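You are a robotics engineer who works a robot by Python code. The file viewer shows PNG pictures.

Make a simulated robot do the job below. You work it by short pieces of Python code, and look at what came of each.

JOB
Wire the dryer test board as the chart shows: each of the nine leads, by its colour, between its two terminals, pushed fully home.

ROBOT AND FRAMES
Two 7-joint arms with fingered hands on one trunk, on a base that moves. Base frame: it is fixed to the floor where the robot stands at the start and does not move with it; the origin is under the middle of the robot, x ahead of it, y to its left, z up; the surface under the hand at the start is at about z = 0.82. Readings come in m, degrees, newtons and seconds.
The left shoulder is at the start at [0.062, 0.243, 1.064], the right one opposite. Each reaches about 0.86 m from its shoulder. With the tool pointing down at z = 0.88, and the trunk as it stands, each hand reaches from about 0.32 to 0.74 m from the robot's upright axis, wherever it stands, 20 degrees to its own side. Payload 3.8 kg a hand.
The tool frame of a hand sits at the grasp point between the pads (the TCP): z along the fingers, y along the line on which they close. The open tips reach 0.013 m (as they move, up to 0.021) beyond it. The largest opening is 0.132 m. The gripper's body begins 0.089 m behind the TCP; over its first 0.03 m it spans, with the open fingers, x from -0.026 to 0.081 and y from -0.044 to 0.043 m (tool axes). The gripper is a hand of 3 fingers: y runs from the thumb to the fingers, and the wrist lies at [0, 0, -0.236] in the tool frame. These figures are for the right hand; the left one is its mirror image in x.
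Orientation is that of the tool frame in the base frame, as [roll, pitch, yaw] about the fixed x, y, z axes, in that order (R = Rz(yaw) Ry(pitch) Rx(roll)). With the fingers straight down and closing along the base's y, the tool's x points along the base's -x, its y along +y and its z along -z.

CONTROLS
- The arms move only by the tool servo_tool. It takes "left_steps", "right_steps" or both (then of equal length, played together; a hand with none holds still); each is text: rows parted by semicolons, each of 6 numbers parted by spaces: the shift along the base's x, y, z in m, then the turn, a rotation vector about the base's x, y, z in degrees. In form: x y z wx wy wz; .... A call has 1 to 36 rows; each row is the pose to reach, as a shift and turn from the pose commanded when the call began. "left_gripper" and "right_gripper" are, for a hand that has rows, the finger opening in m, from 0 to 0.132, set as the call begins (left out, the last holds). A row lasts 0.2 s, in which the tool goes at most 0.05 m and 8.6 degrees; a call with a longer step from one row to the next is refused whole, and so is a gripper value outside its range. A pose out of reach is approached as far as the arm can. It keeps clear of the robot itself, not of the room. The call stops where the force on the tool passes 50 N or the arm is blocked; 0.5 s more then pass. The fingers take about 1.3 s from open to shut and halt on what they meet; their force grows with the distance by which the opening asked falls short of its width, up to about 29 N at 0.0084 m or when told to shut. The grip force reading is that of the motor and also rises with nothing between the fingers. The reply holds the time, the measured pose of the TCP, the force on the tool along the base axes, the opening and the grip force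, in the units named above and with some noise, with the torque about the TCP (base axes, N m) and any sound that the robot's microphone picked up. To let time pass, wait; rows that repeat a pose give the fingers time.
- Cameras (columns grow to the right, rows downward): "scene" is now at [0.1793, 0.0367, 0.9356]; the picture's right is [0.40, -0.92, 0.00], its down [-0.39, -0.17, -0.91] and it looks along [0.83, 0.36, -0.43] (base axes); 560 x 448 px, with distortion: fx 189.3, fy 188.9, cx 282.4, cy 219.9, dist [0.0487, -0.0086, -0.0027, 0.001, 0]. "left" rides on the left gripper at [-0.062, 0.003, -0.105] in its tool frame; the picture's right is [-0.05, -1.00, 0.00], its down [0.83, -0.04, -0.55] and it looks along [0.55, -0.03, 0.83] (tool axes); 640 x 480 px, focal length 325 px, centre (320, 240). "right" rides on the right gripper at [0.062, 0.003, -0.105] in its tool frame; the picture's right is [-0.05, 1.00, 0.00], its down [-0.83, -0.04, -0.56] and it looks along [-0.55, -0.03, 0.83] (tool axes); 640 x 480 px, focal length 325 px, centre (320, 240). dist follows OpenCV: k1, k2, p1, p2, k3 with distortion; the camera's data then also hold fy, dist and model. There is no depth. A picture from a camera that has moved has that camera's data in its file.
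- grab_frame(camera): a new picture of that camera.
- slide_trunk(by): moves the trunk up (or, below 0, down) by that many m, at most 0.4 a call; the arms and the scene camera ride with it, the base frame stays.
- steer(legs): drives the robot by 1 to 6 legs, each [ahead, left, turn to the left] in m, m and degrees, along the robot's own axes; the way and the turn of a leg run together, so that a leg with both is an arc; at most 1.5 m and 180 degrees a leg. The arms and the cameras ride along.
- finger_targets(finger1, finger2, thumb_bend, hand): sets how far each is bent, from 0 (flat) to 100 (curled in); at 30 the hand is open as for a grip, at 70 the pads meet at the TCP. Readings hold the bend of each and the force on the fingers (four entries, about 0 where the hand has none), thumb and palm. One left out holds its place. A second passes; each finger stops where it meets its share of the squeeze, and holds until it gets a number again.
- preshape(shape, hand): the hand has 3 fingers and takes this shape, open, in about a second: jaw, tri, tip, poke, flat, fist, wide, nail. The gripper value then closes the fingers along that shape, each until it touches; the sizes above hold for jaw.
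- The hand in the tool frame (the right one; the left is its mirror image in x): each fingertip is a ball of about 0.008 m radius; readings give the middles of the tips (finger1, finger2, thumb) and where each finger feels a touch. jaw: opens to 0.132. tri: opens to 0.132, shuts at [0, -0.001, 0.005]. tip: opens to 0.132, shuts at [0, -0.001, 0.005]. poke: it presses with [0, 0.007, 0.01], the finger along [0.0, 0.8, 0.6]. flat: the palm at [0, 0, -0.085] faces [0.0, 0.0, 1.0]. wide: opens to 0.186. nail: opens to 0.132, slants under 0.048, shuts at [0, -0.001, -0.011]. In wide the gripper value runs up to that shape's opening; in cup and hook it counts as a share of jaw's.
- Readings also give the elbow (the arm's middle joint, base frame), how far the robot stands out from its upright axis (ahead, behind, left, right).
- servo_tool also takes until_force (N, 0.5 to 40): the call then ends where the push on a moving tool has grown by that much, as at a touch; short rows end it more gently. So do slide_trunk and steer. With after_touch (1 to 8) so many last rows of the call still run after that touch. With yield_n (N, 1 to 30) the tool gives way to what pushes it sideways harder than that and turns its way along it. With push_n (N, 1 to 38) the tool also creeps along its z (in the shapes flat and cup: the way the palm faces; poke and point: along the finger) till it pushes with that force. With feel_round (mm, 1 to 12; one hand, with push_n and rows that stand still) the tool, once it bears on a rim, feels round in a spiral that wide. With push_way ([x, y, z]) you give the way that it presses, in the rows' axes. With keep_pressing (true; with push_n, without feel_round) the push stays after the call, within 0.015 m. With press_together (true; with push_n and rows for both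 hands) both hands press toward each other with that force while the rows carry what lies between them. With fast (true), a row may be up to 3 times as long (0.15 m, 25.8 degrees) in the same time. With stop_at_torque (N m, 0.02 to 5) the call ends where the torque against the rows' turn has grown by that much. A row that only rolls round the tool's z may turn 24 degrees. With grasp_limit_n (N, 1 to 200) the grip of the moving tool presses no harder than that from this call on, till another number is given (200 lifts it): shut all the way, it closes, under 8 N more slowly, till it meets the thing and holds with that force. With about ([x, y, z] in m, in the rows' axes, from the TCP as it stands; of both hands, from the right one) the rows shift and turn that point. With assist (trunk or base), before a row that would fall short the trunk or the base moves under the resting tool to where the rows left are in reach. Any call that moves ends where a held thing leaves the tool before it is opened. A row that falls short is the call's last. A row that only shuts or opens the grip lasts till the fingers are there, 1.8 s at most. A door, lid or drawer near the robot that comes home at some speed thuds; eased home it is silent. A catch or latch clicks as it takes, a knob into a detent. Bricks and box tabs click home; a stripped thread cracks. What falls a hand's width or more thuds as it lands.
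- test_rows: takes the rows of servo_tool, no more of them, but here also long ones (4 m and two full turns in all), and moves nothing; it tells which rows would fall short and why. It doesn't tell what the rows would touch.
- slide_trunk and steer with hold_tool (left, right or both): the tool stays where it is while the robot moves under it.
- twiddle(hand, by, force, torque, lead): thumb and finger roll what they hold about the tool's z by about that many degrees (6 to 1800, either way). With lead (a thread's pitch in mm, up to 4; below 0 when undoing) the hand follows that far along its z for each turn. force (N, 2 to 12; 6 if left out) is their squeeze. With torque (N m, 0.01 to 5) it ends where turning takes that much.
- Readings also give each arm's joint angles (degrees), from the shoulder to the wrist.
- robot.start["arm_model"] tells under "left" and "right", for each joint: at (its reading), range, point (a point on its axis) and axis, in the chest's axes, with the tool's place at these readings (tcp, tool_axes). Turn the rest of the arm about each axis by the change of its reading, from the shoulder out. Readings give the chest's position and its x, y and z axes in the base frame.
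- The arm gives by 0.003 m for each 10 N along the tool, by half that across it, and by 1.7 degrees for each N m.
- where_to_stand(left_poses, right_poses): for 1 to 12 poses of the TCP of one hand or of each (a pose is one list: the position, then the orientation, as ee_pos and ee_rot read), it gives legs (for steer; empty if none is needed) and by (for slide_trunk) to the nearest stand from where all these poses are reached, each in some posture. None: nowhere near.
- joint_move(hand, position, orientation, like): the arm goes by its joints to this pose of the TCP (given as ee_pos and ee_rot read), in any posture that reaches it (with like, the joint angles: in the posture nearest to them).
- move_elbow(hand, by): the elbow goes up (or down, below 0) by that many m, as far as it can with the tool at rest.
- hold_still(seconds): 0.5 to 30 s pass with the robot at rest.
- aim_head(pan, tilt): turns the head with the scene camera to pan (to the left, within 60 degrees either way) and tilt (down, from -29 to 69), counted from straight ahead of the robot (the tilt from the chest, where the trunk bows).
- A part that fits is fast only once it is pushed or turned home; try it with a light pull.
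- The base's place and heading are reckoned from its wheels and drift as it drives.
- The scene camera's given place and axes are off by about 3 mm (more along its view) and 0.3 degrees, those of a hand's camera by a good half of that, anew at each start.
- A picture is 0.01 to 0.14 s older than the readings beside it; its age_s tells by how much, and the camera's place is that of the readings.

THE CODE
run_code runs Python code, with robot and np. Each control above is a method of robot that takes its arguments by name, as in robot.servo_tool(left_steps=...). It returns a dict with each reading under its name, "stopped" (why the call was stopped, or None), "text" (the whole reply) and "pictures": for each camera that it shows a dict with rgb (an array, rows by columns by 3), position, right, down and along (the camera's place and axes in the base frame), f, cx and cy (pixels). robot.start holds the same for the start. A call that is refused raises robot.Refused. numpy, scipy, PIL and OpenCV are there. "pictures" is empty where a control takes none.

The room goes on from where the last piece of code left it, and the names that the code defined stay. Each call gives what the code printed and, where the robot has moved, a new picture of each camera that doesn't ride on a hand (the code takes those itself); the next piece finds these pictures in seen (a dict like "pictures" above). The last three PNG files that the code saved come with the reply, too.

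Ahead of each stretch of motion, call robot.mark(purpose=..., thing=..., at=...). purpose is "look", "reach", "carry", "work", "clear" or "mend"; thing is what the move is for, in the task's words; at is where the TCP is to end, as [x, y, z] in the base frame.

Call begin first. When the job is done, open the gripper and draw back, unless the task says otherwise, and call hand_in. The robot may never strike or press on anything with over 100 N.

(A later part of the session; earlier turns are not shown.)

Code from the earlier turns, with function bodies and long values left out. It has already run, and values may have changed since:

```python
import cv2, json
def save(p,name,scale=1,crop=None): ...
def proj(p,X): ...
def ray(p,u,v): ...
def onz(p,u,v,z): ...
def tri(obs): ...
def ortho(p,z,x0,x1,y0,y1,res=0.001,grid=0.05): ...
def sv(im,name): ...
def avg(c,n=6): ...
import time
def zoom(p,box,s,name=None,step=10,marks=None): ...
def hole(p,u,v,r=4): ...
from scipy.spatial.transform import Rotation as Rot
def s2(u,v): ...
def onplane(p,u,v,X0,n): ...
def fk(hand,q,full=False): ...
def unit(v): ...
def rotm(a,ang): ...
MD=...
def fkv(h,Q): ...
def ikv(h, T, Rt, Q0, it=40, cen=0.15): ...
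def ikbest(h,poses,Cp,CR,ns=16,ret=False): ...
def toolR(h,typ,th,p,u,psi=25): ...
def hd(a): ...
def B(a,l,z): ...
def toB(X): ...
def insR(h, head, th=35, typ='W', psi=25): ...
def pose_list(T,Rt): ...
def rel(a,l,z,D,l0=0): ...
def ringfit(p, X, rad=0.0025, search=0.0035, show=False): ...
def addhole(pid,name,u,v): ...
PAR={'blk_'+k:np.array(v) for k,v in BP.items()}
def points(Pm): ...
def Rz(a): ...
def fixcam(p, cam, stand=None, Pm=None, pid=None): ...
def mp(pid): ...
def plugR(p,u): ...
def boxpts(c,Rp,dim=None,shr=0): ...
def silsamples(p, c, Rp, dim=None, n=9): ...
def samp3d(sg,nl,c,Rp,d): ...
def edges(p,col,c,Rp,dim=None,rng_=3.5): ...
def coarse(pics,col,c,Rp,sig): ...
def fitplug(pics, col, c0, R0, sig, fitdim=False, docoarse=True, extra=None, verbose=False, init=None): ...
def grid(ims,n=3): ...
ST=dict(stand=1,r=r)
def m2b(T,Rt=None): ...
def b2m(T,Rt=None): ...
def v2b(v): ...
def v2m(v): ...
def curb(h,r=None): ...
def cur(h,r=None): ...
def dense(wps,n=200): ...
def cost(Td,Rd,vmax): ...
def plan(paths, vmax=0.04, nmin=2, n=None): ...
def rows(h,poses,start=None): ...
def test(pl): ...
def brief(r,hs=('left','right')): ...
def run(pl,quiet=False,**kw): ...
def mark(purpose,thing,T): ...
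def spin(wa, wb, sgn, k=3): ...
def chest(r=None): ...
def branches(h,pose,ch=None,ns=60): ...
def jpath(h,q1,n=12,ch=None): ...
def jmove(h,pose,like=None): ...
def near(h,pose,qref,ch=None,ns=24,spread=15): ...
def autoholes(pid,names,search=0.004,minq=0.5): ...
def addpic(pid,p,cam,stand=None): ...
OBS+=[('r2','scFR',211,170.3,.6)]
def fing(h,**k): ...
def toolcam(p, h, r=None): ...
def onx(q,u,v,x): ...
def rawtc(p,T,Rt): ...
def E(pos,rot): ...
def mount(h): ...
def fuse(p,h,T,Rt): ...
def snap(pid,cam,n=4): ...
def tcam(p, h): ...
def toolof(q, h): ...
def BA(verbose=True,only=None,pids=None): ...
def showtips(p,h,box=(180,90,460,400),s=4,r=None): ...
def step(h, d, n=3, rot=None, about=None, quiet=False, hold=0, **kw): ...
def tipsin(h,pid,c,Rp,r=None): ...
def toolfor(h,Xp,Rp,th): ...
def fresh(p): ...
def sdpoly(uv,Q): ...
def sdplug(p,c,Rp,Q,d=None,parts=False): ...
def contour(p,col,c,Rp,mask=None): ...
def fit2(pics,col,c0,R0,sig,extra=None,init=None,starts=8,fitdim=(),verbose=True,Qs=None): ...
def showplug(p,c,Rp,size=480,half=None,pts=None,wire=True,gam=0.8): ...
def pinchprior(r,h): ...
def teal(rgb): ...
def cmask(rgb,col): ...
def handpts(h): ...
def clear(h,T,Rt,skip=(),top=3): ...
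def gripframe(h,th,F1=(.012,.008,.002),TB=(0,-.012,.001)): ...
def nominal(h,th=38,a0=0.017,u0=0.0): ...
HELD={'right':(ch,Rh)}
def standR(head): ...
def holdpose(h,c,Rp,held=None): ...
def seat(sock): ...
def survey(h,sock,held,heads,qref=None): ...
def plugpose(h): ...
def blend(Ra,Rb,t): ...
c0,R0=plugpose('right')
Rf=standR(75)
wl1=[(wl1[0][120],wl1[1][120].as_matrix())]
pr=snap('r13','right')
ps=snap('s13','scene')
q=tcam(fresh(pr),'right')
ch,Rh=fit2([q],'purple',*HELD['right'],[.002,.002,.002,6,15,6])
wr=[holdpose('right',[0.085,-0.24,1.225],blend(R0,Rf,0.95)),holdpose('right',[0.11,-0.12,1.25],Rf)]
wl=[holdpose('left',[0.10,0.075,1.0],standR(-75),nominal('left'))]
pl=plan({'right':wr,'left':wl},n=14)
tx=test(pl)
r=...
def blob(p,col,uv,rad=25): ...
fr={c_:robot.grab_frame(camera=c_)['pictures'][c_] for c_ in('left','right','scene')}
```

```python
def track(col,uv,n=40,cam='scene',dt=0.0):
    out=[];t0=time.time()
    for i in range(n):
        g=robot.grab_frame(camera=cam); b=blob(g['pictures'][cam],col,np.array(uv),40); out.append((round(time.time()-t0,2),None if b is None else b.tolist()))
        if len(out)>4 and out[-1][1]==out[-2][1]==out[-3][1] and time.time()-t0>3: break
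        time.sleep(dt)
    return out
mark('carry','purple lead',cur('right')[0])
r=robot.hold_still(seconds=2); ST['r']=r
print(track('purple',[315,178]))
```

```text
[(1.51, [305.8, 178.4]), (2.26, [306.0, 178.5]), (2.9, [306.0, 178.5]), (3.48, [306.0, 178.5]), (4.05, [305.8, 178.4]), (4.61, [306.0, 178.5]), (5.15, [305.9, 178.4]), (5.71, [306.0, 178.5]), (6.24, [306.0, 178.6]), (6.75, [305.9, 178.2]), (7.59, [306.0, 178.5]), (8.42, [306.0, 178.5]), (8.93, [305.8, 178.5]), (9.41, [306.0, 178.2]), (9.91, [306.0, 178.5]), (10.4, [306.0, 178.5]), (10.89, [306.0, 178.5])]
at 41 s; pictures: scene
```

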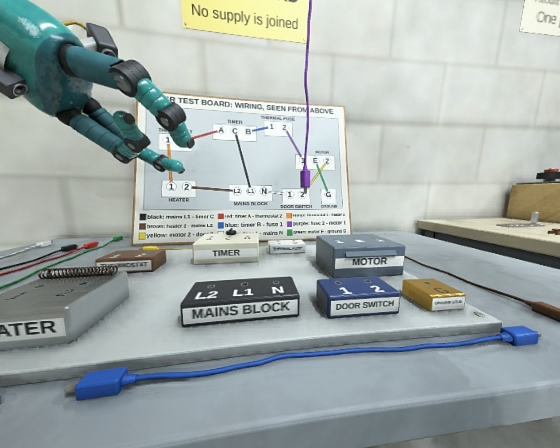

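```python
pl_=snap('l14','left'); ps=snap('s14','scene'); pr=snap('r14','right')
autoholes('l14',['tA','tC','tB','f1','f2','m1','mE','m2','d1','d2','N','L1','s2'],minq=0.55)
autoholes('r14',['tA','tC','tB','f1','f2','s1','s2','N','L1','L2'],minq=0.55)
autoholes('r13',['m1','mE','m2','d1','d2','N','L1','G'],minq=0.6)
D_=BA()
q=mp('s14'); pts=points(PAR)
zoom(q,(195,262,465,312),5.5,'s.png',marks=[proj(q,pts[n]) for n in['L2','L1','N','d1','d2','G']])
```

```text
l14 [('tA', [-4.4, -0.8], 0.62), ('tC', [-4.4, -0.9], 0.63), ('tB', [-4.0, -0.7], 0.65), ('f1', [-2.2, -1.0], 0.67), ('f2', [-2.1, -1.0], 0.69), ('m1', [-1.6, -0.5], 0.86), ('mE', [-1.6, -0.5], 0.84), ('m2', [-1.9, -1.0], 0.8), ('d1', [-1.5, -0.4], 0.87), ('d2', [-1.3, -0.4], 0.8), ('N', [-1.8, -0.3], 0.9), ('L1', [-1.7, -0.3], 0.74)]
r14 [('tA', [1.5, 0.9], 0.66), ('tC', [1.4, 1.0], 0.63), ('tB', [1.4, 0.8], 0.62), ('f1', [0.9, 1.3], 0.6), ('f2', [0.9, 1.3], 0.58), ('s1', [0.4, 0.9], 0.83), ('s2', [0.4, 1.0], 0.87), ('N', [0.6, 1.1], 0.85), ('L1', [0.6, 1.2], 0.86), ('L2', [0.7, 0.9], 0.87)]
r13 [('m1', [1.6, -0.4], 0.85), ('mE', [1.5, -0.3], 0.85), ('m2', [1.7, -0.4], 0.85), ('d1', [1.2, -0.2], 0.89), ('d2', [1.3, -0.4], 0.91), ('N', [1.3, -0.2], 0.82), ('L1', [1.3, -0.3], 0.89), ('G', [1.4, -0.4], 0.82)]
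blk_G [  45.5 -220.3  852.8] +- [0.3 0.4 0.7]
blk_d [  45.4 -143.1  858.8] +- [0.2 0.3 0.7]
blk_m [ 155.4 -221.3  882.8] +- [0.3 0.4 0.7]
blk_f [260.4 -98.2 854.7] +- [0.5 0.3 0.8]
blk_L [ 55.4 -36.  858.8] +- [0.2 0.2 0.7]
blk_h [ 65.5 162.2 866.8] +- [0.2 0.3 0.8]
blk_t [240.5   3.8 872.7] +- [0.5 0.3 0.8]
blk_s [200.3 172.  859. ] +- [0.7 0.6 1.2]
misc [ 36.  259.6 298.8  11.3 831.9] +- [0.1 0.4 0.6 0.2 0.7]
cam_left [-0.2  0.3  2.   0.1  1.5  1. ] +- [0.9 0.8 0.8 2.  1.8 1.7]
cam_right [-0.2 -0.5  2.5 -2.6 -2.  -3.1] +- [0.5 0.7 0.7 1.5 1.3 1.5]
cam_scene [-0.7  0.   5.6 -2.6 -2.2 -5.7] +- [1.1 1.5 0.8 5.2 3.  2.3]
st_0 [387.3 245.6 100.2] +- [0.7 0.8 1.8]
st_1 [387.4 245.5 101. ] +- [0.5 0.5 1.6]
{'right0': 0.15, 'right1': 0.14, 'left0': 0.11, 'left1': 0.07, 'scene0': 0.3, 'scene1': 0.08, 'r2': 0.14, 'r4': 0.04, 'l14': 0.12, 'r14': 0.06, 'r13': 0.07}
at 41 s; pictures: s.png
```

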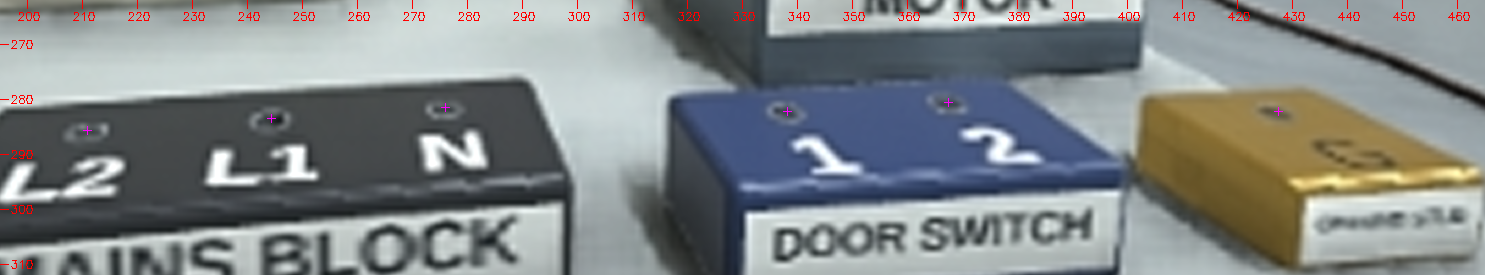

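```python
OBS+=[('s14','L2',210.7,285.8,.4),('s14','L1',244.2,283.6,.4),('s14','N',275.8,281.6,.4),('s14','d1',338,282.1,.4),('s14','d2',367.3,280.4,.4),('s14','G',426.6,282,.5)]
BA(False)
ql=fresh(mp('l14')); qs=fresh(mp('s14')); bl=blob(ql,'purple',np.array([420,10]),60); print(bl)
o,d=ray(qs,306,178.4); c0=o+d*(25.5*189/18.2/1000)/(d@qs['along']); print(c0,proj(ql,c0))
X,e=tri([(qs,306,178.4),(ql,*bl)]); print(X,e)
sv(np.hstack([showplug(ql,X,standR(-75),600,half=40,wire=False),showplug(qs,X,standR(-75),600,wire=False)]),'f.png')
```

```text
[417.3  12.1]
[ 0.11122725 -0.08419402  0.98121772] [440.22933982  40.35008059]
[ 0.13345107 -0.08895343  0.98101416] [array([-0.8 ,  1.28]), array([ 3.21, -2.56])]
at 41 s; pictures: f.png
```

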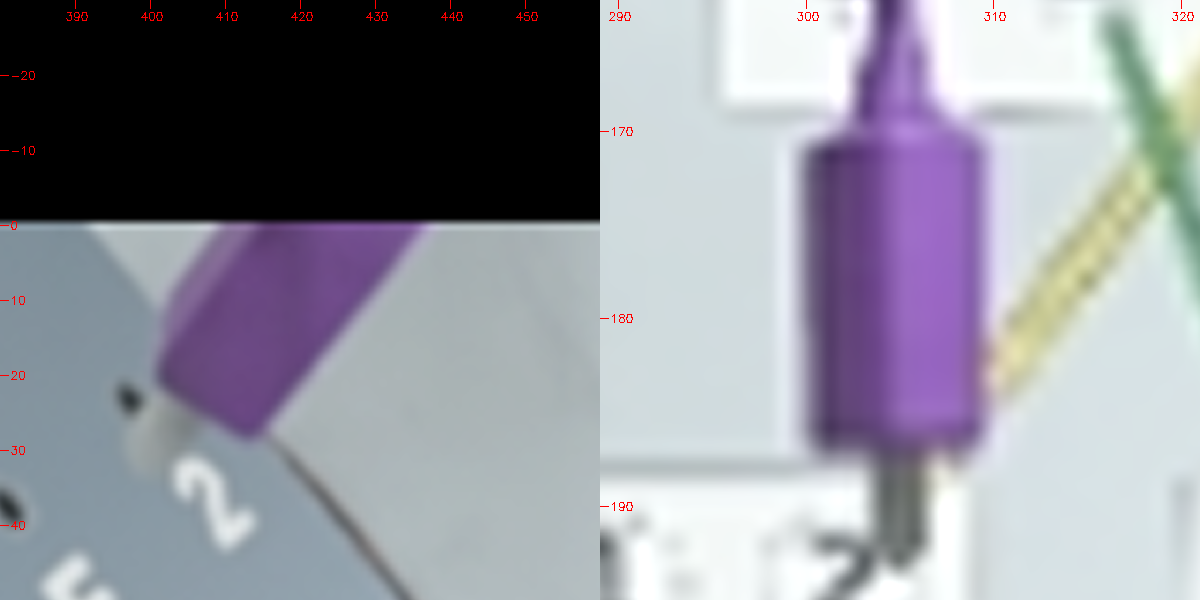

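```python
X=np.array([0.136,-0.090,0.981])
cB,RB=fit2([ql,qs],'purple',X,standR(-62),[.005,.005,.005,20,6,6])
def heading(Rp): u=-Rp[:,2]; return float(np.degrees(np.arctan2(u[1],u[0])))
print(cB.round(4),RB.T.round(3).tolist(),heading(RB))
sv(np.hstack([showplug(ql,cB,RB,500,half=40),showplug(qs,cB,RB,500)]),'f.png')
```

```text
purple shift [-2.3 -0.6  0.8] turn [6.2 2.  4.1] sd [0.3 0.2 0.3] [2.1 1.8 1. ] n [(61, 61), (48, 63)] rms 0.42 {}
[ 0.1361 -0.089   0.9833] [[-0.05, -0.062, -0.997], [-0.927, -0.369, 0.069], [-0.372, 0.927, -0.039]] -68.14201150729671
at 41 s; pictures: f.png
```

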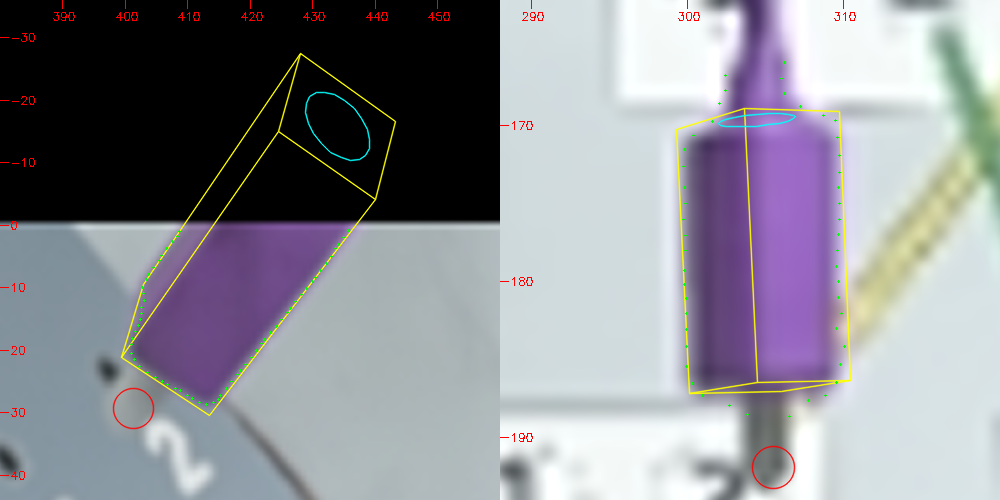

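```python
NOML=nominal('left',38,0.0165,0.0)
Tg,Rg_=holdpose('left',cB,RB,NOML)
mark('reach','purple lead, hanging plug',Tg)
fing('left',finger1=64.5,thumb_bend=59.5)
pl=plan({'left':[(Tg+RB[:,2]*0.024+[0,0,0.003],Rg_)]},vmax=0.03); tx=test(pl); print(tx[:150])
if 'short' not in tx:
    run(pl)
    pl_=snap('l15','left'); ps=snap('s15','scene',2)
    autoholes('l15',['f1','f2','m1','mE','m2','d1','d2','G'],minq=0.58); BA(False,only=lambda k:k=='pic_l15',pids=['l15'])
    ql=fresh(mp('l15')); qs=fresh(mp('s15'))
    cB,RB=fit2([ql,qs],'purple',cB,RB,[.003,.003,.003,10,4,4]); print(cB.round(4),heading(RB)); print(tipsin('left','l15',cB,RB))
    sv(np.hstack([cv2.resize(showtips(pl_,'left',(200,60,460,320),2),(500,500)),showplug(ql,cB,RB,500),showplug(qs,cB,RB,500,half=40)]),'f.png')
```

```text
t 41.7 stopped: None {}
  left map [0.0974 0.0807 0.9993] z [ 0.25 -0.75 -0.62] F [0.3 0.3 0. ] gap 0.0247 grip 0.0 bend [64.0, 100.0, 60.0] ff [0.1, 0.1, 0.1, 0.1, 0.0, 0.1]
     tips [[-0.0126, 0.0184, 0.0058], [0.0122, -0.0216, -0.0442], [0.0, -0.0197, -0.0023]] q [-16.5, 128.9, 49.3, 125.6, -34.9, 23.7, -99.1] {}
left hand would fall short: row 7, 8 (row 7: joint 2 at its end (1 is at the shoulder); short by 0.016 m and 1.0 degrees; another posture of the arm r
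at 42 s; pictures: scene
```

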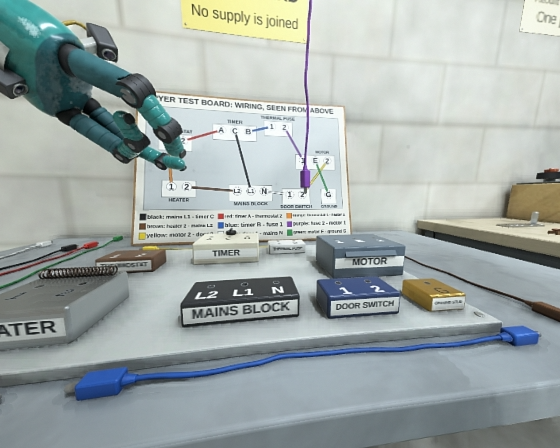

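```python
def jac(h,q):
    X,Rx,pts,axs=fkv(h,q[None]); return X[0],Rx[0],pts[0],np.concatenate([np.cross(axs[0],X[0]-pts[0]),0.3*axs[0]],1).T
def solve1(h,q,T,Rt,it=6):
    for k in range(it):
        X,Rx,pts,J=jac(h,q); e=np.r_[T-X,0.3*Rot.from_matrix(Rt@Rx.T).as_rotvec()]
        q=q+np.degrees(J.T@np.linalg.solve(J@J.T+1e-5*np.eye(6),e))
    return q,np.linalg.norm(e)
def selfmotion(h,q0=None,stepdeg=14,ch=None):
    Cp_,CR_=ch or chest(); q0=np.array(q0 if q0 is not None else ST['r'][h+'_joint angles'],float); T,Rt,_,_=jac(h,q0); lo,hi=MD[h]['rg'].T; out=[]
    for sg in(1,-1):
        q=q0.copy(); prev=None; seq=[]
        for k in range(22):
            X,Rx,pts,J=jac(h,q); nv=np.linalg.svd(J)[2][-1]
            nv=nv*(sg*np.sign(nv[0]) if prev is None else np.sign(nv@prev)); prev=nv
            q,e=solve1(h,q+nv*stepdeg,T,Rt,3)
            if (q<lo).any() or (q>hi).any(): break
            seq.append(q.copy())
        out=seq[::-1]+[q0]+out if sg==1 else out+seq
    for q in out: print(q.round().astype(int).tolist(),(CR_@jac(h,q)[2][3]+Cp_).round(3),'marg',int(np.minimum(q-lo,hi-q).min()),'<<' if q is q0 else '')
selfmotion('left',stepdeg=20)
print(branches('left',(Tg,Rg_)))
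```

```text
[8, 146, 16, 127, 29, 22, -157] [-0.158  0.413  1.309] marg 0 
[5, 142, 21, 127, 16, 21, -145] [-0.155  0.431  1.293] marg 4 
[2, 138, 26, 127, 2, 20, -132] [-0.152  0.447  1.278] marg 8 
[-2, 135, 32, 126, -11, 20, -120] [-0.149  0.46   1.262] marg 12 
[-8, 132, 40, 126, -24, 22, -109] [-0.145  0.472  1.245] marg 15 
[-16, 129, 49, 126, -35, 24, -99] [-0.142  0.482  1.228] marg 18 <<
[-27, 127, 61, 125, -44, 26, -92] [-0.138  0.49   1.21 ] marg 18 
[-39, 125, 74, 125, -51, 29, -86] [-0.135  0.497  1.194] marg 19 
[-51, 125, 87, 125, -57, 32, -82] [-0.132  0.501  1.178] marg 14 
[-64, 125, 101, 125, -62, 35, -79] [-0.129  0.505  1.162] marg 1 
[(22, [83, 37, -32, 122, -116, 75, -39], [0.03, 0.33, 0.95]), (22, [83, 38, -32, 122, 64, -75, 141], [0.03, 0.33, 0.95])]
at 42 s; pictures: none, as the robot has not moved
```

```python
tp=(Tg+RB[:,2]*0.085+[0,0,0.025],Rg_)
for qref in ([85,45,-35,125,-110,70,-45],[110,55,-65,125,-100,50,-50],[130,62,-90,125,-90,30,-60]):
    Cp_,CR_=chest(); q1,e=solve1('left',np.array(qref,float),CR_.T@(tp[0]-Cp_),CR_.T@tp[1],12); print(q1.round(),e)
    X,Rx,pts=jpath('left',q1,9); print(np.c_[X,pts[:,3]].round(2).tolist()); print([clear('left',a,b,top=1)[0] for a,b in zip(X,Rx)])
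```

```text
[  80.   54.  -25.  132. -103.   71.  -38.] 1.7371798040282937e-16
[[0.1, 0.08, 1.0, -0.14, 0.48, 1.23], [0.11, 0.13, 1.02, -0.18, 0.51, 1.21], [0.11, 0.17, 1.02, -0.2, 0.54, 1.17], [0.11, 0.19, 1.01, -0.21, 0.55, 1.12], [0.12, 0.19, 1.0, -0.19, 0.56, 1.07], [0.12, 0.16, 0.99, -0.16, 0.54, 1.02], [0.12, 0.12, 0.99, -0.11, 0.52, 0.99], [0.12, 0.06, 0.99, -0.06, 0.47, 0.98], [0.1, -0.01, 1.0, -0.01, 0.42, 0.98]]
[('coil/f2m', 115), ('coil/f2m', 130), ('coil/f2m', 133), ('coil/f2m', 128), ('coil/f2m', 115), ('coil/f2m', 103), ('coil/f2m', 99), ('coil/f2m', 109), ('mains/f2m', 138)]
[102.  74. -57. 134. -97.  44. -32.] 1.7679862688908613e-16
[[0.1, 0.08, 1.0, -0.14, 0.48, 1.23], [0.11, 0.13, 1.01, -0.18, 0.51, 1.22], [0.12, 0.16, 1.02, -0.2, 0.53, 1.19], [0.13, 0.18, 1.02, -0.2, 0.54, 1.16], [0.14, 0.17, 1.02, -0.19, 0.55, 1.12], [0.14, 0.14, 1.01, -0.16, 0.54, 1.1], [0.13, 0.09, 1.01, -0.12, 0.53, 1.08], [0.12, 0.04, 1.01, -0.07, 0.5, 1.09], [0.1, -0.01, 1.0, -0.03, 0.46, 1.11]]
[('coil/f2m', 115), ('coil/f2m', 129), ('coil/f2m', 136), ('coil/f2m', 134), ('coil/f2m', 127), ('coil/f2m', 121), ('coil/f2m', 118), ('coil/f2m', 125), ('mains/f2m', 138)]
[130.  79. -90. 134. -96.  27. -29.] 1.3973383462063093e-16
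[[0.1, 0.08, 1.0, -0.14, 0.48, 1.23], [0.12, 0.13, 1.02, -0.18, 0.5, 1.22], [0.14, 0.17, 1.03, -0.2, 0.53, 1.2], [0.15, 0.18, 1.03, -0.2, 0.54, 1.17], [0.15, 0.16, 1.03, -0.18, 0.54, 1.14], [0.15, 0.12, 1.02, -0.15, 0.54, 1.12], [0.14, 0.07, 1.02, -0.11, 0.52, 1.12], [0.12, 0.02, 1.02, -0.07, 0.49, 1.15], [0.1, -0.01, 1.0, -0.05, 0.46, 1.19]]
[('coil/f2m', 115), ('coil/f2m', 131), ('coil/f2m', 140), ('coil/f2m', 140), ('coil/f2m', 135), ('coil/f2m', 130), ('coil/f2m', 128), ('coil/f2m', 137), ('mains/f2m', 138)]
at 42 s; pictures: none, as the robot has not moved
```

```python
r=jmove('left',tp,[100,72,-55,134,-97,46,-32])
pl=plan({'left':[(Tg+RB[:,2]*0.024+[0,0,0.003],Rg_)]},vmax=0.03); tx=test(pl); print(tx[:150])
if 'short' not in tx and not r['stopped']:
    run(pl)
    pl_=snap('l15','left'); ps=snap('s15','scene',2)
    autoholes('l15',['f1','f2','m1','mE','m2','d1','d2','G'],minq=0.58); BA(False,only=lambda k:k=='pic_l15',pids=['l15'])
    ql=fresh(mp('l15')); qs=fresh(mp('s15'))
    cB,RB=fit2([ql,qs],'purple',cB,RB,[.003,.003,.003,10,4,4]); print(cB.round(4),heading(RB)); print(tipsin('left','l15',cB,RB))
    sv(np.hstack([cv2.resize(showtips(pl_,'left',(200,60,460,320),2),(500,500)),showplug(ql,cB,RB,500),showplug(qs,cB,RB,500,half=40)]),'f.png')
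```

```text
t 46.1 stopped: None {}
  left map [ 0.1026 -0.0063  1.0049] z [ 0.3  -0.75 -0.59] F [-0.2  1.  -0.2] gap 0.0254 grip 0.0 bend [64.0, 100.0, 60.0] ff [0.1, 0.0, 0.0, 0.1, 0.0, 0.1]
     tips [[-0.0126, 0.0184, 0.0058], [0.0122, -0.0216, -0.0442], [0.0001, -0.0197, -0.0008]] q [97.9, 72.2, -50.6, 133.5, -98.0, 48.0, -32.8] {}
every row is in reach
left fingertips at the last pose, as now bent (base frame): [[0.537, 0.201, 0.981], [0.478, 0.215, 1.012], [0.504, 0.183, 0.994]
t 47.5 stopped: None {"left joints allow a turn about the tool's z of": [150.0, -240.0]}
  >> left joints allow a turn about the tool's z of: [150.0, -240.0]
  left map [ 0.122  -0.0619  0.9833] z [ 0.3  -0.75 -0.58] F [-0.2  0.2 -0.1] gap 0.0254 grip 0.0 bend [64.0, 100.0, 60.0] ff [0.1, 0.1, 0.0, 0.0, 0.0, 0.0]
     tips [[-0.0126, 0.0184, 0.0058], [0.0122, -0.0216, -0.0442], [0.0001, -0.0197, -0.0008]] q [99.4, 59.5, -55.9, 126.6, -108.5, 50.0, -28.1] {}
   off target mm [-2.   0.8 -1.7] deg 0.18
l15 [('f1', [-0.1, 2.3], 0.6), ('f2', [-0.2, 2.1], 0.63), ('m1', [-0.5, 2.1], 0.89), ('mE', [-0.4, 1.9], 0.88), ('m2', [-0.4, 1.9], 0.87), ('d1', [0.1, 3.8], 0.38), ('d2', [-0.5, 1.6], 0.88), ('G', [-0.9, 3.2], 0.24)]
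purple shift [ 0.7 -0.9  3.2] turn [-4.6 -0.4 -1.8] sd [0.4 0.1 0.3] [1.1 0.7 0.4] n [(136, 239), (32, 34)] rms 0.48 {}
[ 0.1357 -0.0857  0.9824] -63.61306288828046
[[ -0.4 -19.6  20.3]
 [-30.5  25.5  62.5]
 [-11.6  19.5  22. ]]
at 47 s; pictures: scene, f.png
```

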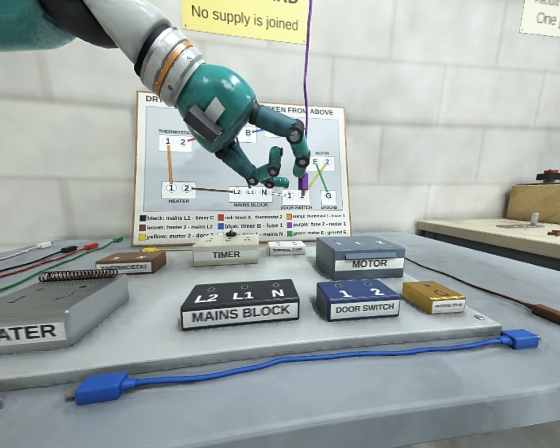

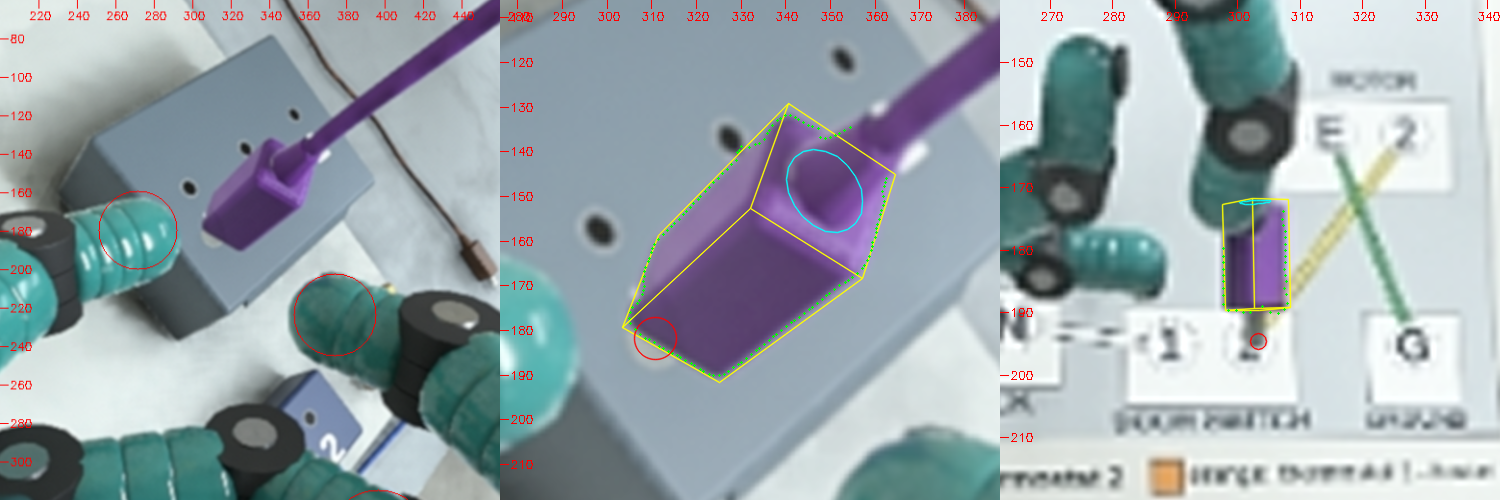

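```python
def gorel(h,now,target,n=3,**kw):
    d=target[0]-now[0]; w=Rot.from_matrix(target[1]@now[1].T).as_rotvec(degrees=True)
    n=max(n,int(np.ceil(max(np.linalg.norm(d)/0.025,np.linalg.norm(w)/5)))); print('move mm',(d*1e3).round(1),'turn',w.round(1))
    return step(h,d,n,rot=w,**kw)
gorel('left',toolof(mp('l15'),'left'),holdpose('left',cB,RB,NOML),4,quiet=True)
pl_=snap('l16','left',2); q=tcam(fresh(pl_),'left')
c_,R_=fit2([q],'purple',*NOML,[.002,.003,.003,10,4,4],starts=3)
print(((np.array(ST['r']['left_fingertips'])-c_)@R_*1e3).round(1))
d=R_.T@(NOML[0]-c_)
im0=showplug(q,c_,R_,500,half=60)
if abs(d[2])<0.003 and abs(d[1])<0.004:
    r=fing('left',finger1=88,thumb_bend=85)
    pl_=snap('l17','left'); q=tcam(fresh(pl_),'left')
    cl,Rl=fit2([q],'purple',*NOML,[.002,.003,.003,10,8,8]); HELD['left']=(cl,Rl)
    print(((np.array(ST['r']['left_fingertips'])-cl)@Rl*1e3).round(1))
    sv(np.hstack([im0,showplug(q,cl,Rl,500,half=60)]),'f.png')
else: sv(im0,'f.png')
```

```text
move mm [ 10.5 -19.2  -2.7] turn [ 1.5 -1.2  4.5]
purple shift [ 1.5  0.7 -0.6] turn [-2.4 -2.6 -1.2] sd [0.8 0.2 0.4] [1.1 0.8 0.5] n [(136, 230)] rms 0.36 {}
[[  1.1 -21.8  -0.1]
 [-27.1  25.1  41.4]
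 [ -9.6  17.5   0.5]]
t 49.7 stopped: None {}
  left map [ 0.1322 -0.0817  0.9807] z [ 0.37 -0.72 -0.59] F [ 0.3 -0.5 -0.7] gap 0.0091 grip 24.3 bend [62.0, 100.0, 80.0] ff [19.8, 0.0, 0.0, 0.0, 29.6, 0.1]
     tips [[-0.0124, 0.0212, 0.007], [0.0115, -0.0194, -0.0437], [-0.0004, 0.0091, -0.0106]] q [101.4, 54.3, -57.5, 125.1, -116.5, 55.0, -20.5] {'left_touch': [[-0.0085, 0.0225, -0.0032], None, [-0.0043, 0.0144, -0.0058]]}
purple shift [ 0.5 -3.3  4.8] turn [19.4 -1.5  0.4] sd [2.2 1.9 3.7] [2.4 8.4 7.8] n [(20, 155)] rms 1.04 {}
[[  3.4 -20.4   2.5]
 [-25.7  39.   22.7]
 [ -3.3   1.2  11.8]]
at 50 s; pictures: scene, f.png
```

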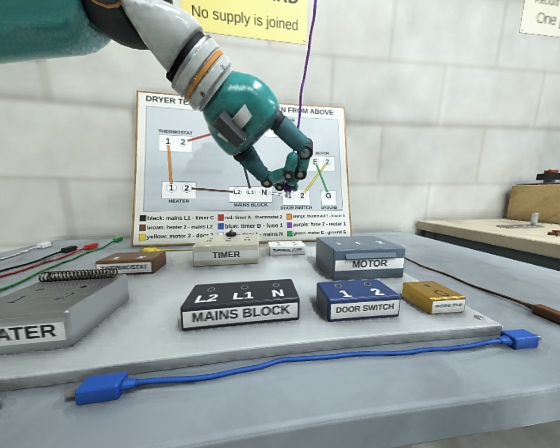

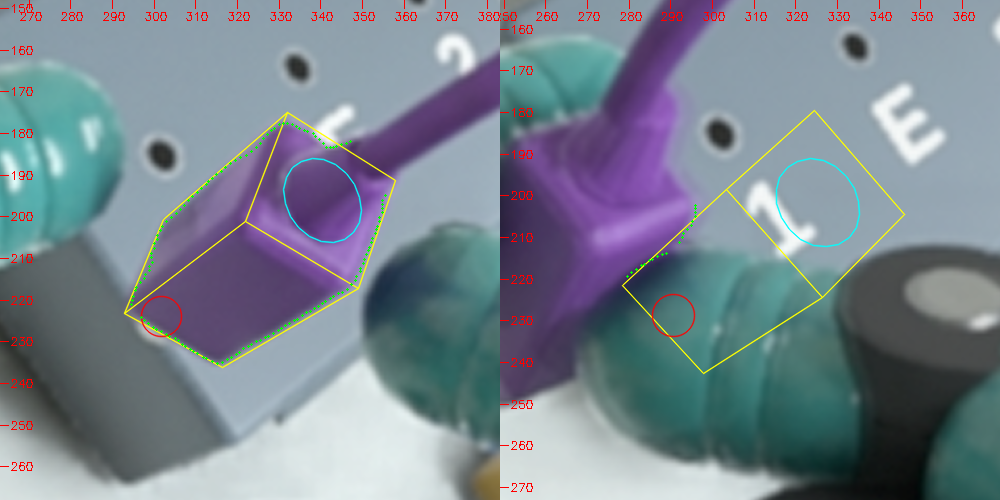

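```python
pl_=snap('l17','left',3); ps=snap('s17','scene',3)
sv(np.hstack([showtips(pl_,'left',(160,100,400,340),3),zoom(ps,(260,140,332,212),10)]),'f.png'); print(ST['r']['text'][:900])
```

```text
t: 49.7
left_ee_pos: [0.5272, 0.1775, 0.9807]
left_ee_rot: [-144.3, 43.0, 169.5]
left_force: [0.4, -0.5, -0.7]
left_mean force: [-0.03, 0.11, 0.46]
left_ft_torque: [-0.03, -0.01, 0.02]
left_finger_gap: 0.0091
left_gripper_force: 24.3
left_shape: fingers
left_bend: [62.0, 100.0, 80.0]
left_finger forces: [19.8, 0.0, 0.0, 0.0, 29.6, 0.1]
left_fingertips: [[-0.0124, 0.0212, 0.007], [0.0115, -0.0194, -0.0437], [-0.0004, 0.0091, -0.0106]]
left_touch: [[-0.0085, 0.0225, -0.0032], -, [-0.0043, 0.0144, -0.0058]]
left_joint angles: [101.4, 54.3, -57.5, 125.1, -116.5, 55.0, -20.5]
left_elbow: [0.3851, 0.6276, 1.0652]
right_ee_pos: [0.5029, 0.127, 1.2461]
right_ee_rot: [-140.8, -43.1, 36.2]
right_force: [-0.3, -0.4, -0.5]
right_mean force: [0.05, -0.09, -0.4]
right_ft_torque: [0.01, 0.02, 0.0]
right_finger_gap: 0.0083
right_gripper_force: 11.9
right_shape: fingers
right_bend: [71.0, 100.0, 67.0]
ri
at 50 s; pictures: f.png
```

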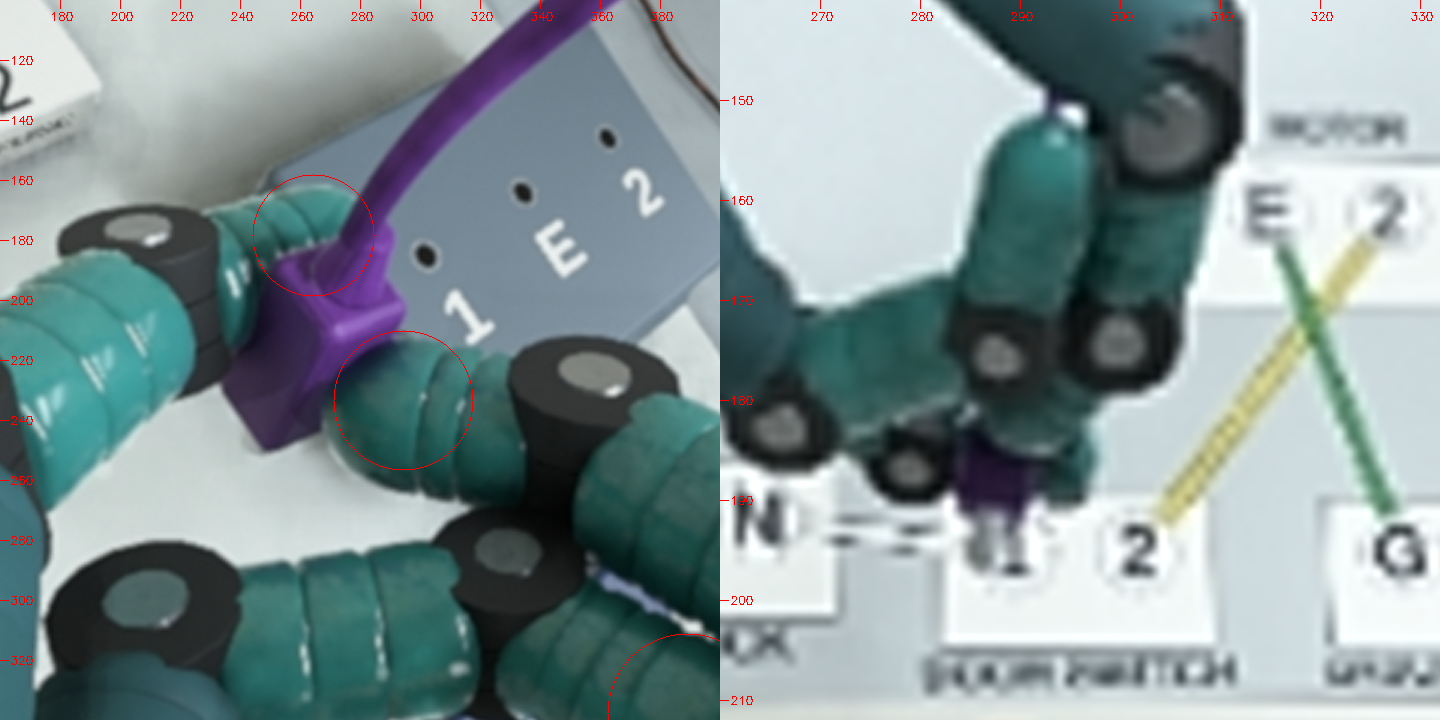

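```python
mark('mend','purple lead, hanging plug',cur('left')[0])
r=fing('left',finger1=63,thumb_bend=58)
time.sleep(2.5)
pl_=snap('l18','left',3); q=tcam(fresh(pl_),'left')
c_,R_=fit2([q],'purple',*NOML,[.003,.004,.004,20,5,5],starts=5)
print(((np.array(ST['r']['left_fingertips'])-c_)@R_*1e3).round(1))
sv(np.hstack([showtips(pl_,'left',(200,100,440,340),2.5),showplug(q,c_,R_,600,half=60)]),'f.png')
```

```text
t 50.9 stopped: None {}
  left map [ 0.1322 -0.0817  0.9806] z [ 0.37 -0.72 -0.59] F [ 0.5  1.  -0.6] gap 0.0297 grip 0.1 bend [63.0, 100.0, 58.0] ff [0.0, 0.0, 0.1, 0.0, 0.0, 0.0]
     tips [[-0.0124, 0.0194, 0.0053], [0.0122, -0.0218, -0.0438], [-0.0007, -0.0244, -0.0013]] q [101.4, 54.3, -57.5, 125.1, -116.4, 55.0, -20.5] {}
purple shift [4.5 0.6 1.6] turn [-2.1 -3.9 -2.1] sd [0.9 0.2 0.4] [1.1 0.8 0.5] n [(135, 240)] rms 0.4 {}
[[ -1.3 -22.4  -1.2]
 [-29.5  25.1  39.6]
 [-15.9  21.   -2.6]]
at 52 s; pictures: scene, f.png
```

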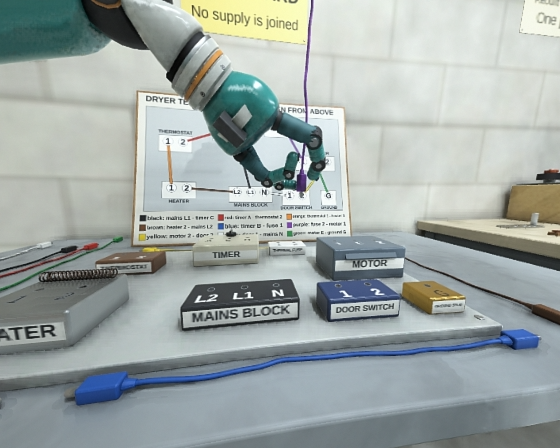

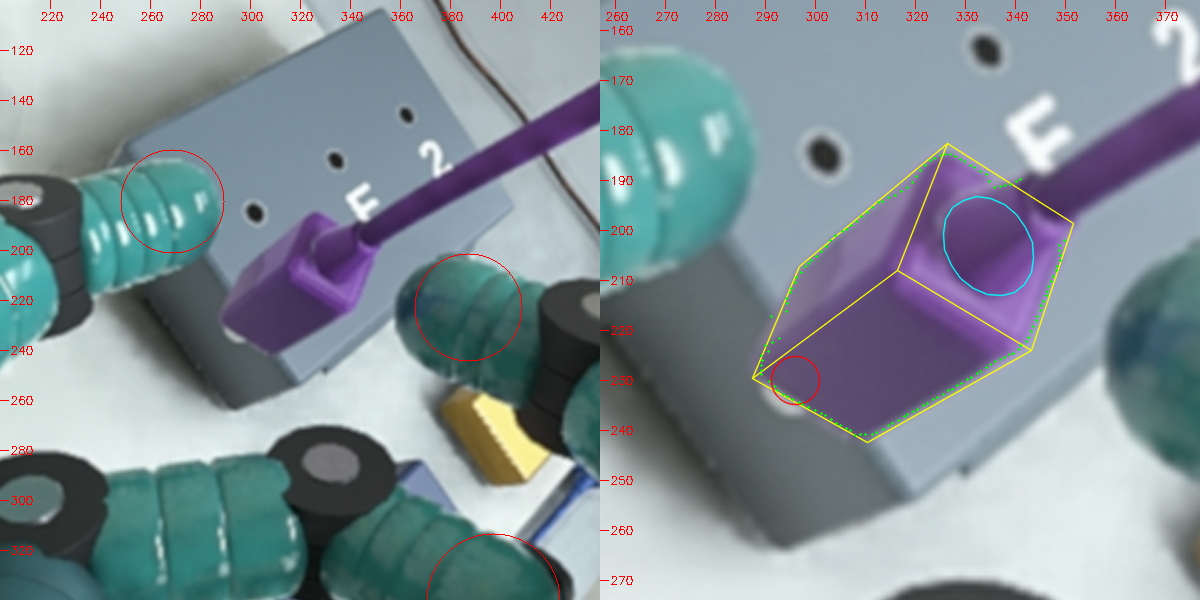

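```python
T,Rt=cur('left'); step('left',Rt@(c_-NOML[0])*0.85,2,quiet=True)
r=fing('left',finger1=70.5,thumb_bend=64)
pl_=snap('l19','left',2); q=tcam(fresh(pl_),'left')
c_,R_=fit2([q],'purple',*NOML,[.003,.004,.004,20,5,5],starts=5); im0=showplug(q,c_,R_,600,half=60)
print(((np.array(ST['r']['left_fingertips'])-c_)@R_*1e3).round(1))
sv(im0,'f.png')
```

```text
t 53.9 stopped: None {}
  left map [ 0.132  -0.0822  0.9783] z [ 0.37 -0.72 -0.59] F [-0.4  0.1  0.4] gap 0.0102 grip 6.5 bend [70.0, 100.0, 62.0] ff [6.0, 0.0, 0.0, 0.1, 6.8, 0.0]
     tips [[-0.0119, 0.0075, 0.0058], [0.0122, -0.0218, -0.0438], [-0.0009, -0.0099, -0.0073]] q [101.0, 54.2, -57.6, 125.4, -117.0, 54.9, -20.3] {'left_touch': [[-0.0075, 0.0059, 0.0007], None, [-0.0034, -0.0054, -0.002]]}
purple shift [-0.4 -1.8  2.7] turn [26.7 -3.2  9.2] sd [1.4 0.4 0.8] [1.8 1.5 0.6] n [(95, 207)] rms 0.85 {}
[[ -3.  -10.9  -0.9]
 [-18.5  46.5  18.4]
 [ -6.2  13.3  -1.5]]
at 54 s; pictures: scene, f.png
```

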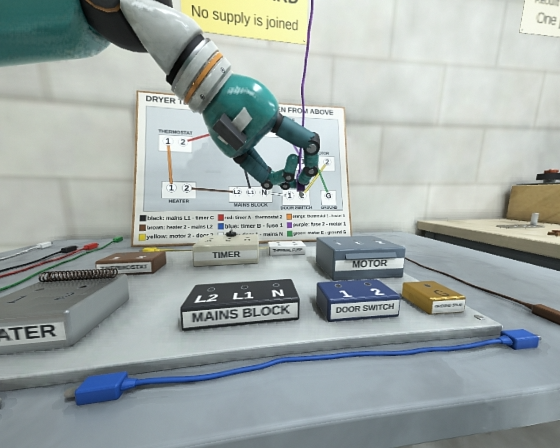

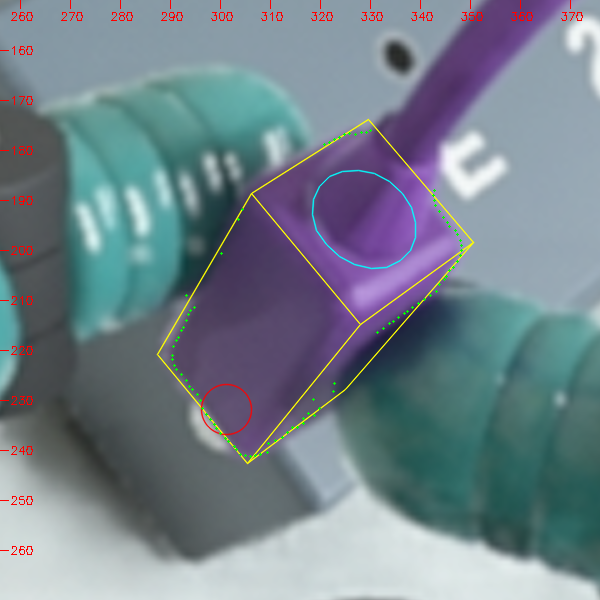

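```python
r=fing('left',finger1=74,thumb_bend=66.5)
pl_=snap('l20','left',4); ps=snap('s20','scene',3); q=tcam(fresh(pl_),'left')
cl,Rl=fit2([q],'purple',c_,R_,[.003,.004,.004,15,12,12],starts=6)
print(((np.array(ST['r']['left_fingertips'])-cl)@Rl*1e3).round(1))
sv(np.hstack([showplug(q,cl,Rl,600,half=60),zoom(ps,(272,150,332,210),10)]),'f.png')
```

```text
t 54.8 stopped: None {}
  left map [ 0.132  -0.0821  0.9783] z [ 0.37 -0.72 -0.59] F [-0.3 -0.4  1. ] gap 0.0097 grip 6.8 bend [68.0, 100.0, 68.0] ff [6.7, 0.0, 0.0, 0.1, 6.6, 0.1]
     tips [[-0.0118, 0.0116, 0.0062], [0.0122, -0.0218, -0.0438], [0.0003, -0.0093, -0.0017]] q [101.0, 54.3, -57.6, 125.4, -117.0, 54.9, -20.3] {'left_touch': [[-0.0093, 0.0072, 0.0047], None, [-0.0043, -0.0036, -0.0005]]}
purple shift [ 2.1 -1.8 -0.9] turn [-23.2   1.2  -7. ] sd [1.3 0.3 0.9] [1.3 1.3 0.5] n [(107, 224)] rms 0.82 {}
[[ -2.2 -12.3  -2.5]
 [-26.2  34.   35.8]
 [ -5.7  12.6   1.3]]
at 55 s; pictures: scene, f.png
```

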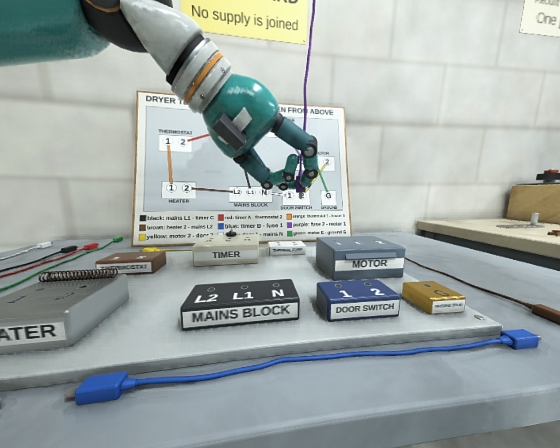

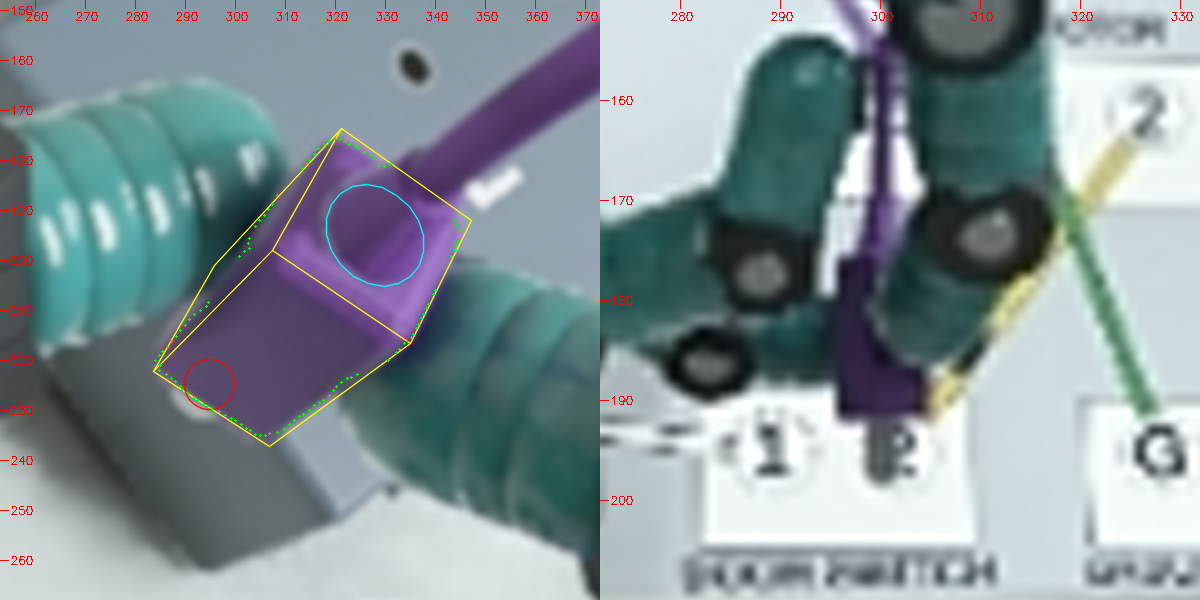

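```python
r=fing('left',finger1=82)
pl_=snap('l21','left',4); ps=snap('s21','scene',3); q=tcam(fresh(pl_),'left')
cl,Rl=fit2([q],'purple',cl,Rl,[.003,.004,.004,15,12,12],starts=6)
print(((np.array(ST['r']['left_fingertips'])-cl)@Rl*1e3).round(1))
sv(np.hstack([showplug(q,cl,Rl,500,half=60),cv2.resize(zoom(ps,(272,150,332,210),10),(500,500))]),'f.png')
```

```text
t 55.7 stopped: None {}
  left map [ 0.132  -0.0821  0.9783] z [ 0.37 -0.72 -0.59] F [-0.1  0.5 -0.1] gap 0.0093 grip 8.4 bend [68.0, 100.0, 68.0] ff [8.8, 0.0, 0.0, 0.0, 8.8, 0.0]
     tips [[-0.0122, 0.011, 0.0048], [0.0122, -0.0218, -0.0438], [0.0007, -0.0106, 0.0003]] q [101.0, 54.3, -57.6, 125.4, -117.0, 54.9, -20.3] {'left_touch': [[-0.0092, 0.006, 0.0054], None, [-0.0031, -0.0037, -0.0002]]}
purple shift [ 0.7  0.4 -0.6] turn [-2.3 -1.  -1.3] sd [1.2 0.2 0.7] [1.3 1.2 0.6] n [(96, 205)] rms 0.67 {}
[[ -3.9 -12.3  -1.5]
 [-27.   31.5  38.2]
 [ -5.7  13.1   0.7]]
at 56 s; pictures: scene, f.png
```

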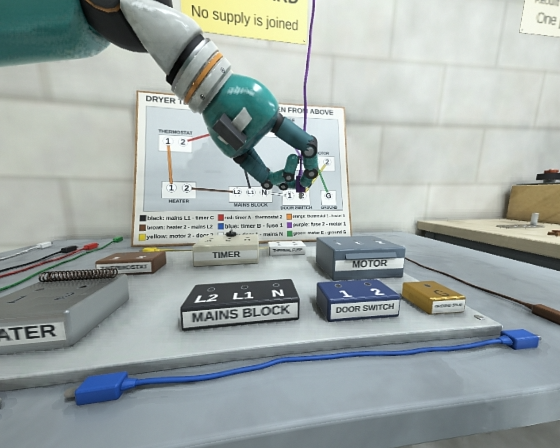

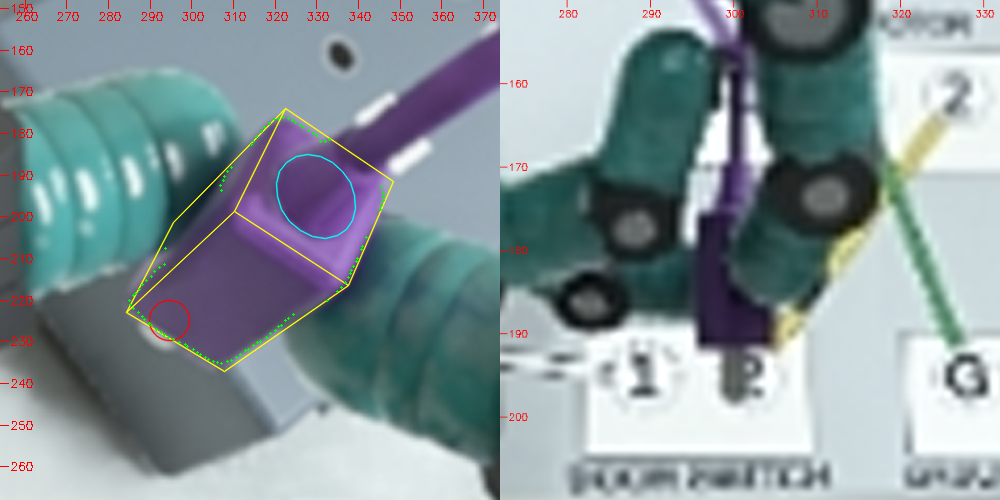

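```python
r=fing('left',thumb_bend=69)
pl_=snap('l22','left',4); ps=snap('s22','scene',3); q=tcam(fresh(pl_),'left')
cl,Rl=fit2([q],'purple',cl,Rl,[.003,.004,.004,15,12,12],starts=6); HELD['left']=(cl,Rl)
print(cl.round(4),Rl.T.round(3).tolist()); print(((np.array(ST['r']['left_fingertips'])-cl)@Rl*1e3).round(1))
sv(np.hstack([showplug(q,cl,Rl,500,half=60),cv2.resize(zoom(ps,(272,150,332,210),10),(500,500))]),'f.png')
cw,Rw=plugpose('left'); print(cw,Rw.T.round(3).tolist(),heading(Rw))
for hdg in(-30,-40,-50,-60): 
    ps_=holdpose('left',seat('f2'),standR(hdg)); print(hdg,clear('left',*ps_),near('left',ps_,ST['r']['left_joint angles']))
```

```text
t 56.6 stopped: None {}
  left map [ 0.132  -0.0822  0.9784] z [ 0.37 -0.72 -0.59] F [0.6 0.3 0.5] gap 0.0085 grip 15.4 bend [64.0, 100.0, 72.0] ff [14.2, 0.1, 0.0, 0.0, 16.6, 0.0]
     tips [[-0.0122, 0.0174, 0.0064], [0.0122, -0.0218, -0.0438], [-0.0006, 0.0013, -0.0063]] q [101.0, 54.3, -57.6, 125.4, -117.0, 54.9, -20.3] {'left_touch': [[-0.0093, 0.0163, 0.0009], None, [-0.0023, 0.0051, -0.0005]]}
purple shift [-3.8  0.4  1.7] turn [  2.1 -20.5  10.7] sd [7.2 1.3 3.9] [ 4.8 39.7  1.7] n [(28, 201)] rms 0.89 {}
[-0.0041  0.0013  0.0014] [[0.915, 0.334, 0.225], [0.375, -0.91, -0.174], [0.146, 0.244, -0.959]]
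[[ -0.9 -18.5  -2.1]
 [ -3.   35.   40.1]
 [  1.4   2.7   7.9]]
[ 0.1362007  -0.0831239   0.97978865] [[-0.356, 0.25, -0.9], [-0.883, -0.406, 0.236], [-0.307, 0.879, 0.365]] -70.762495921313
-30 [('fuse/f2m', -4), ('fuse/f2', -3), ('fuse/f2p', -3)] None
-40 [('fuse/f2m', -10), ('fuse/f2p', -10), ('fuse/f2', -4)] None
-50 [('fuse/f2m', -16), ('fuse/f2p', -16), ('timer/f2p', -11)] None
-60 [('timer/f2p', -20), ('fuse/f2m', -16), ('fuse/f2p', -16)] (16, array([  53.9,   12.7,  -22.1,  102.5, -147.8,   43.8,  -77.8]), array([-0.097,  0.255,  0.791]))
at 57 s; pictures: scene, f.png
```

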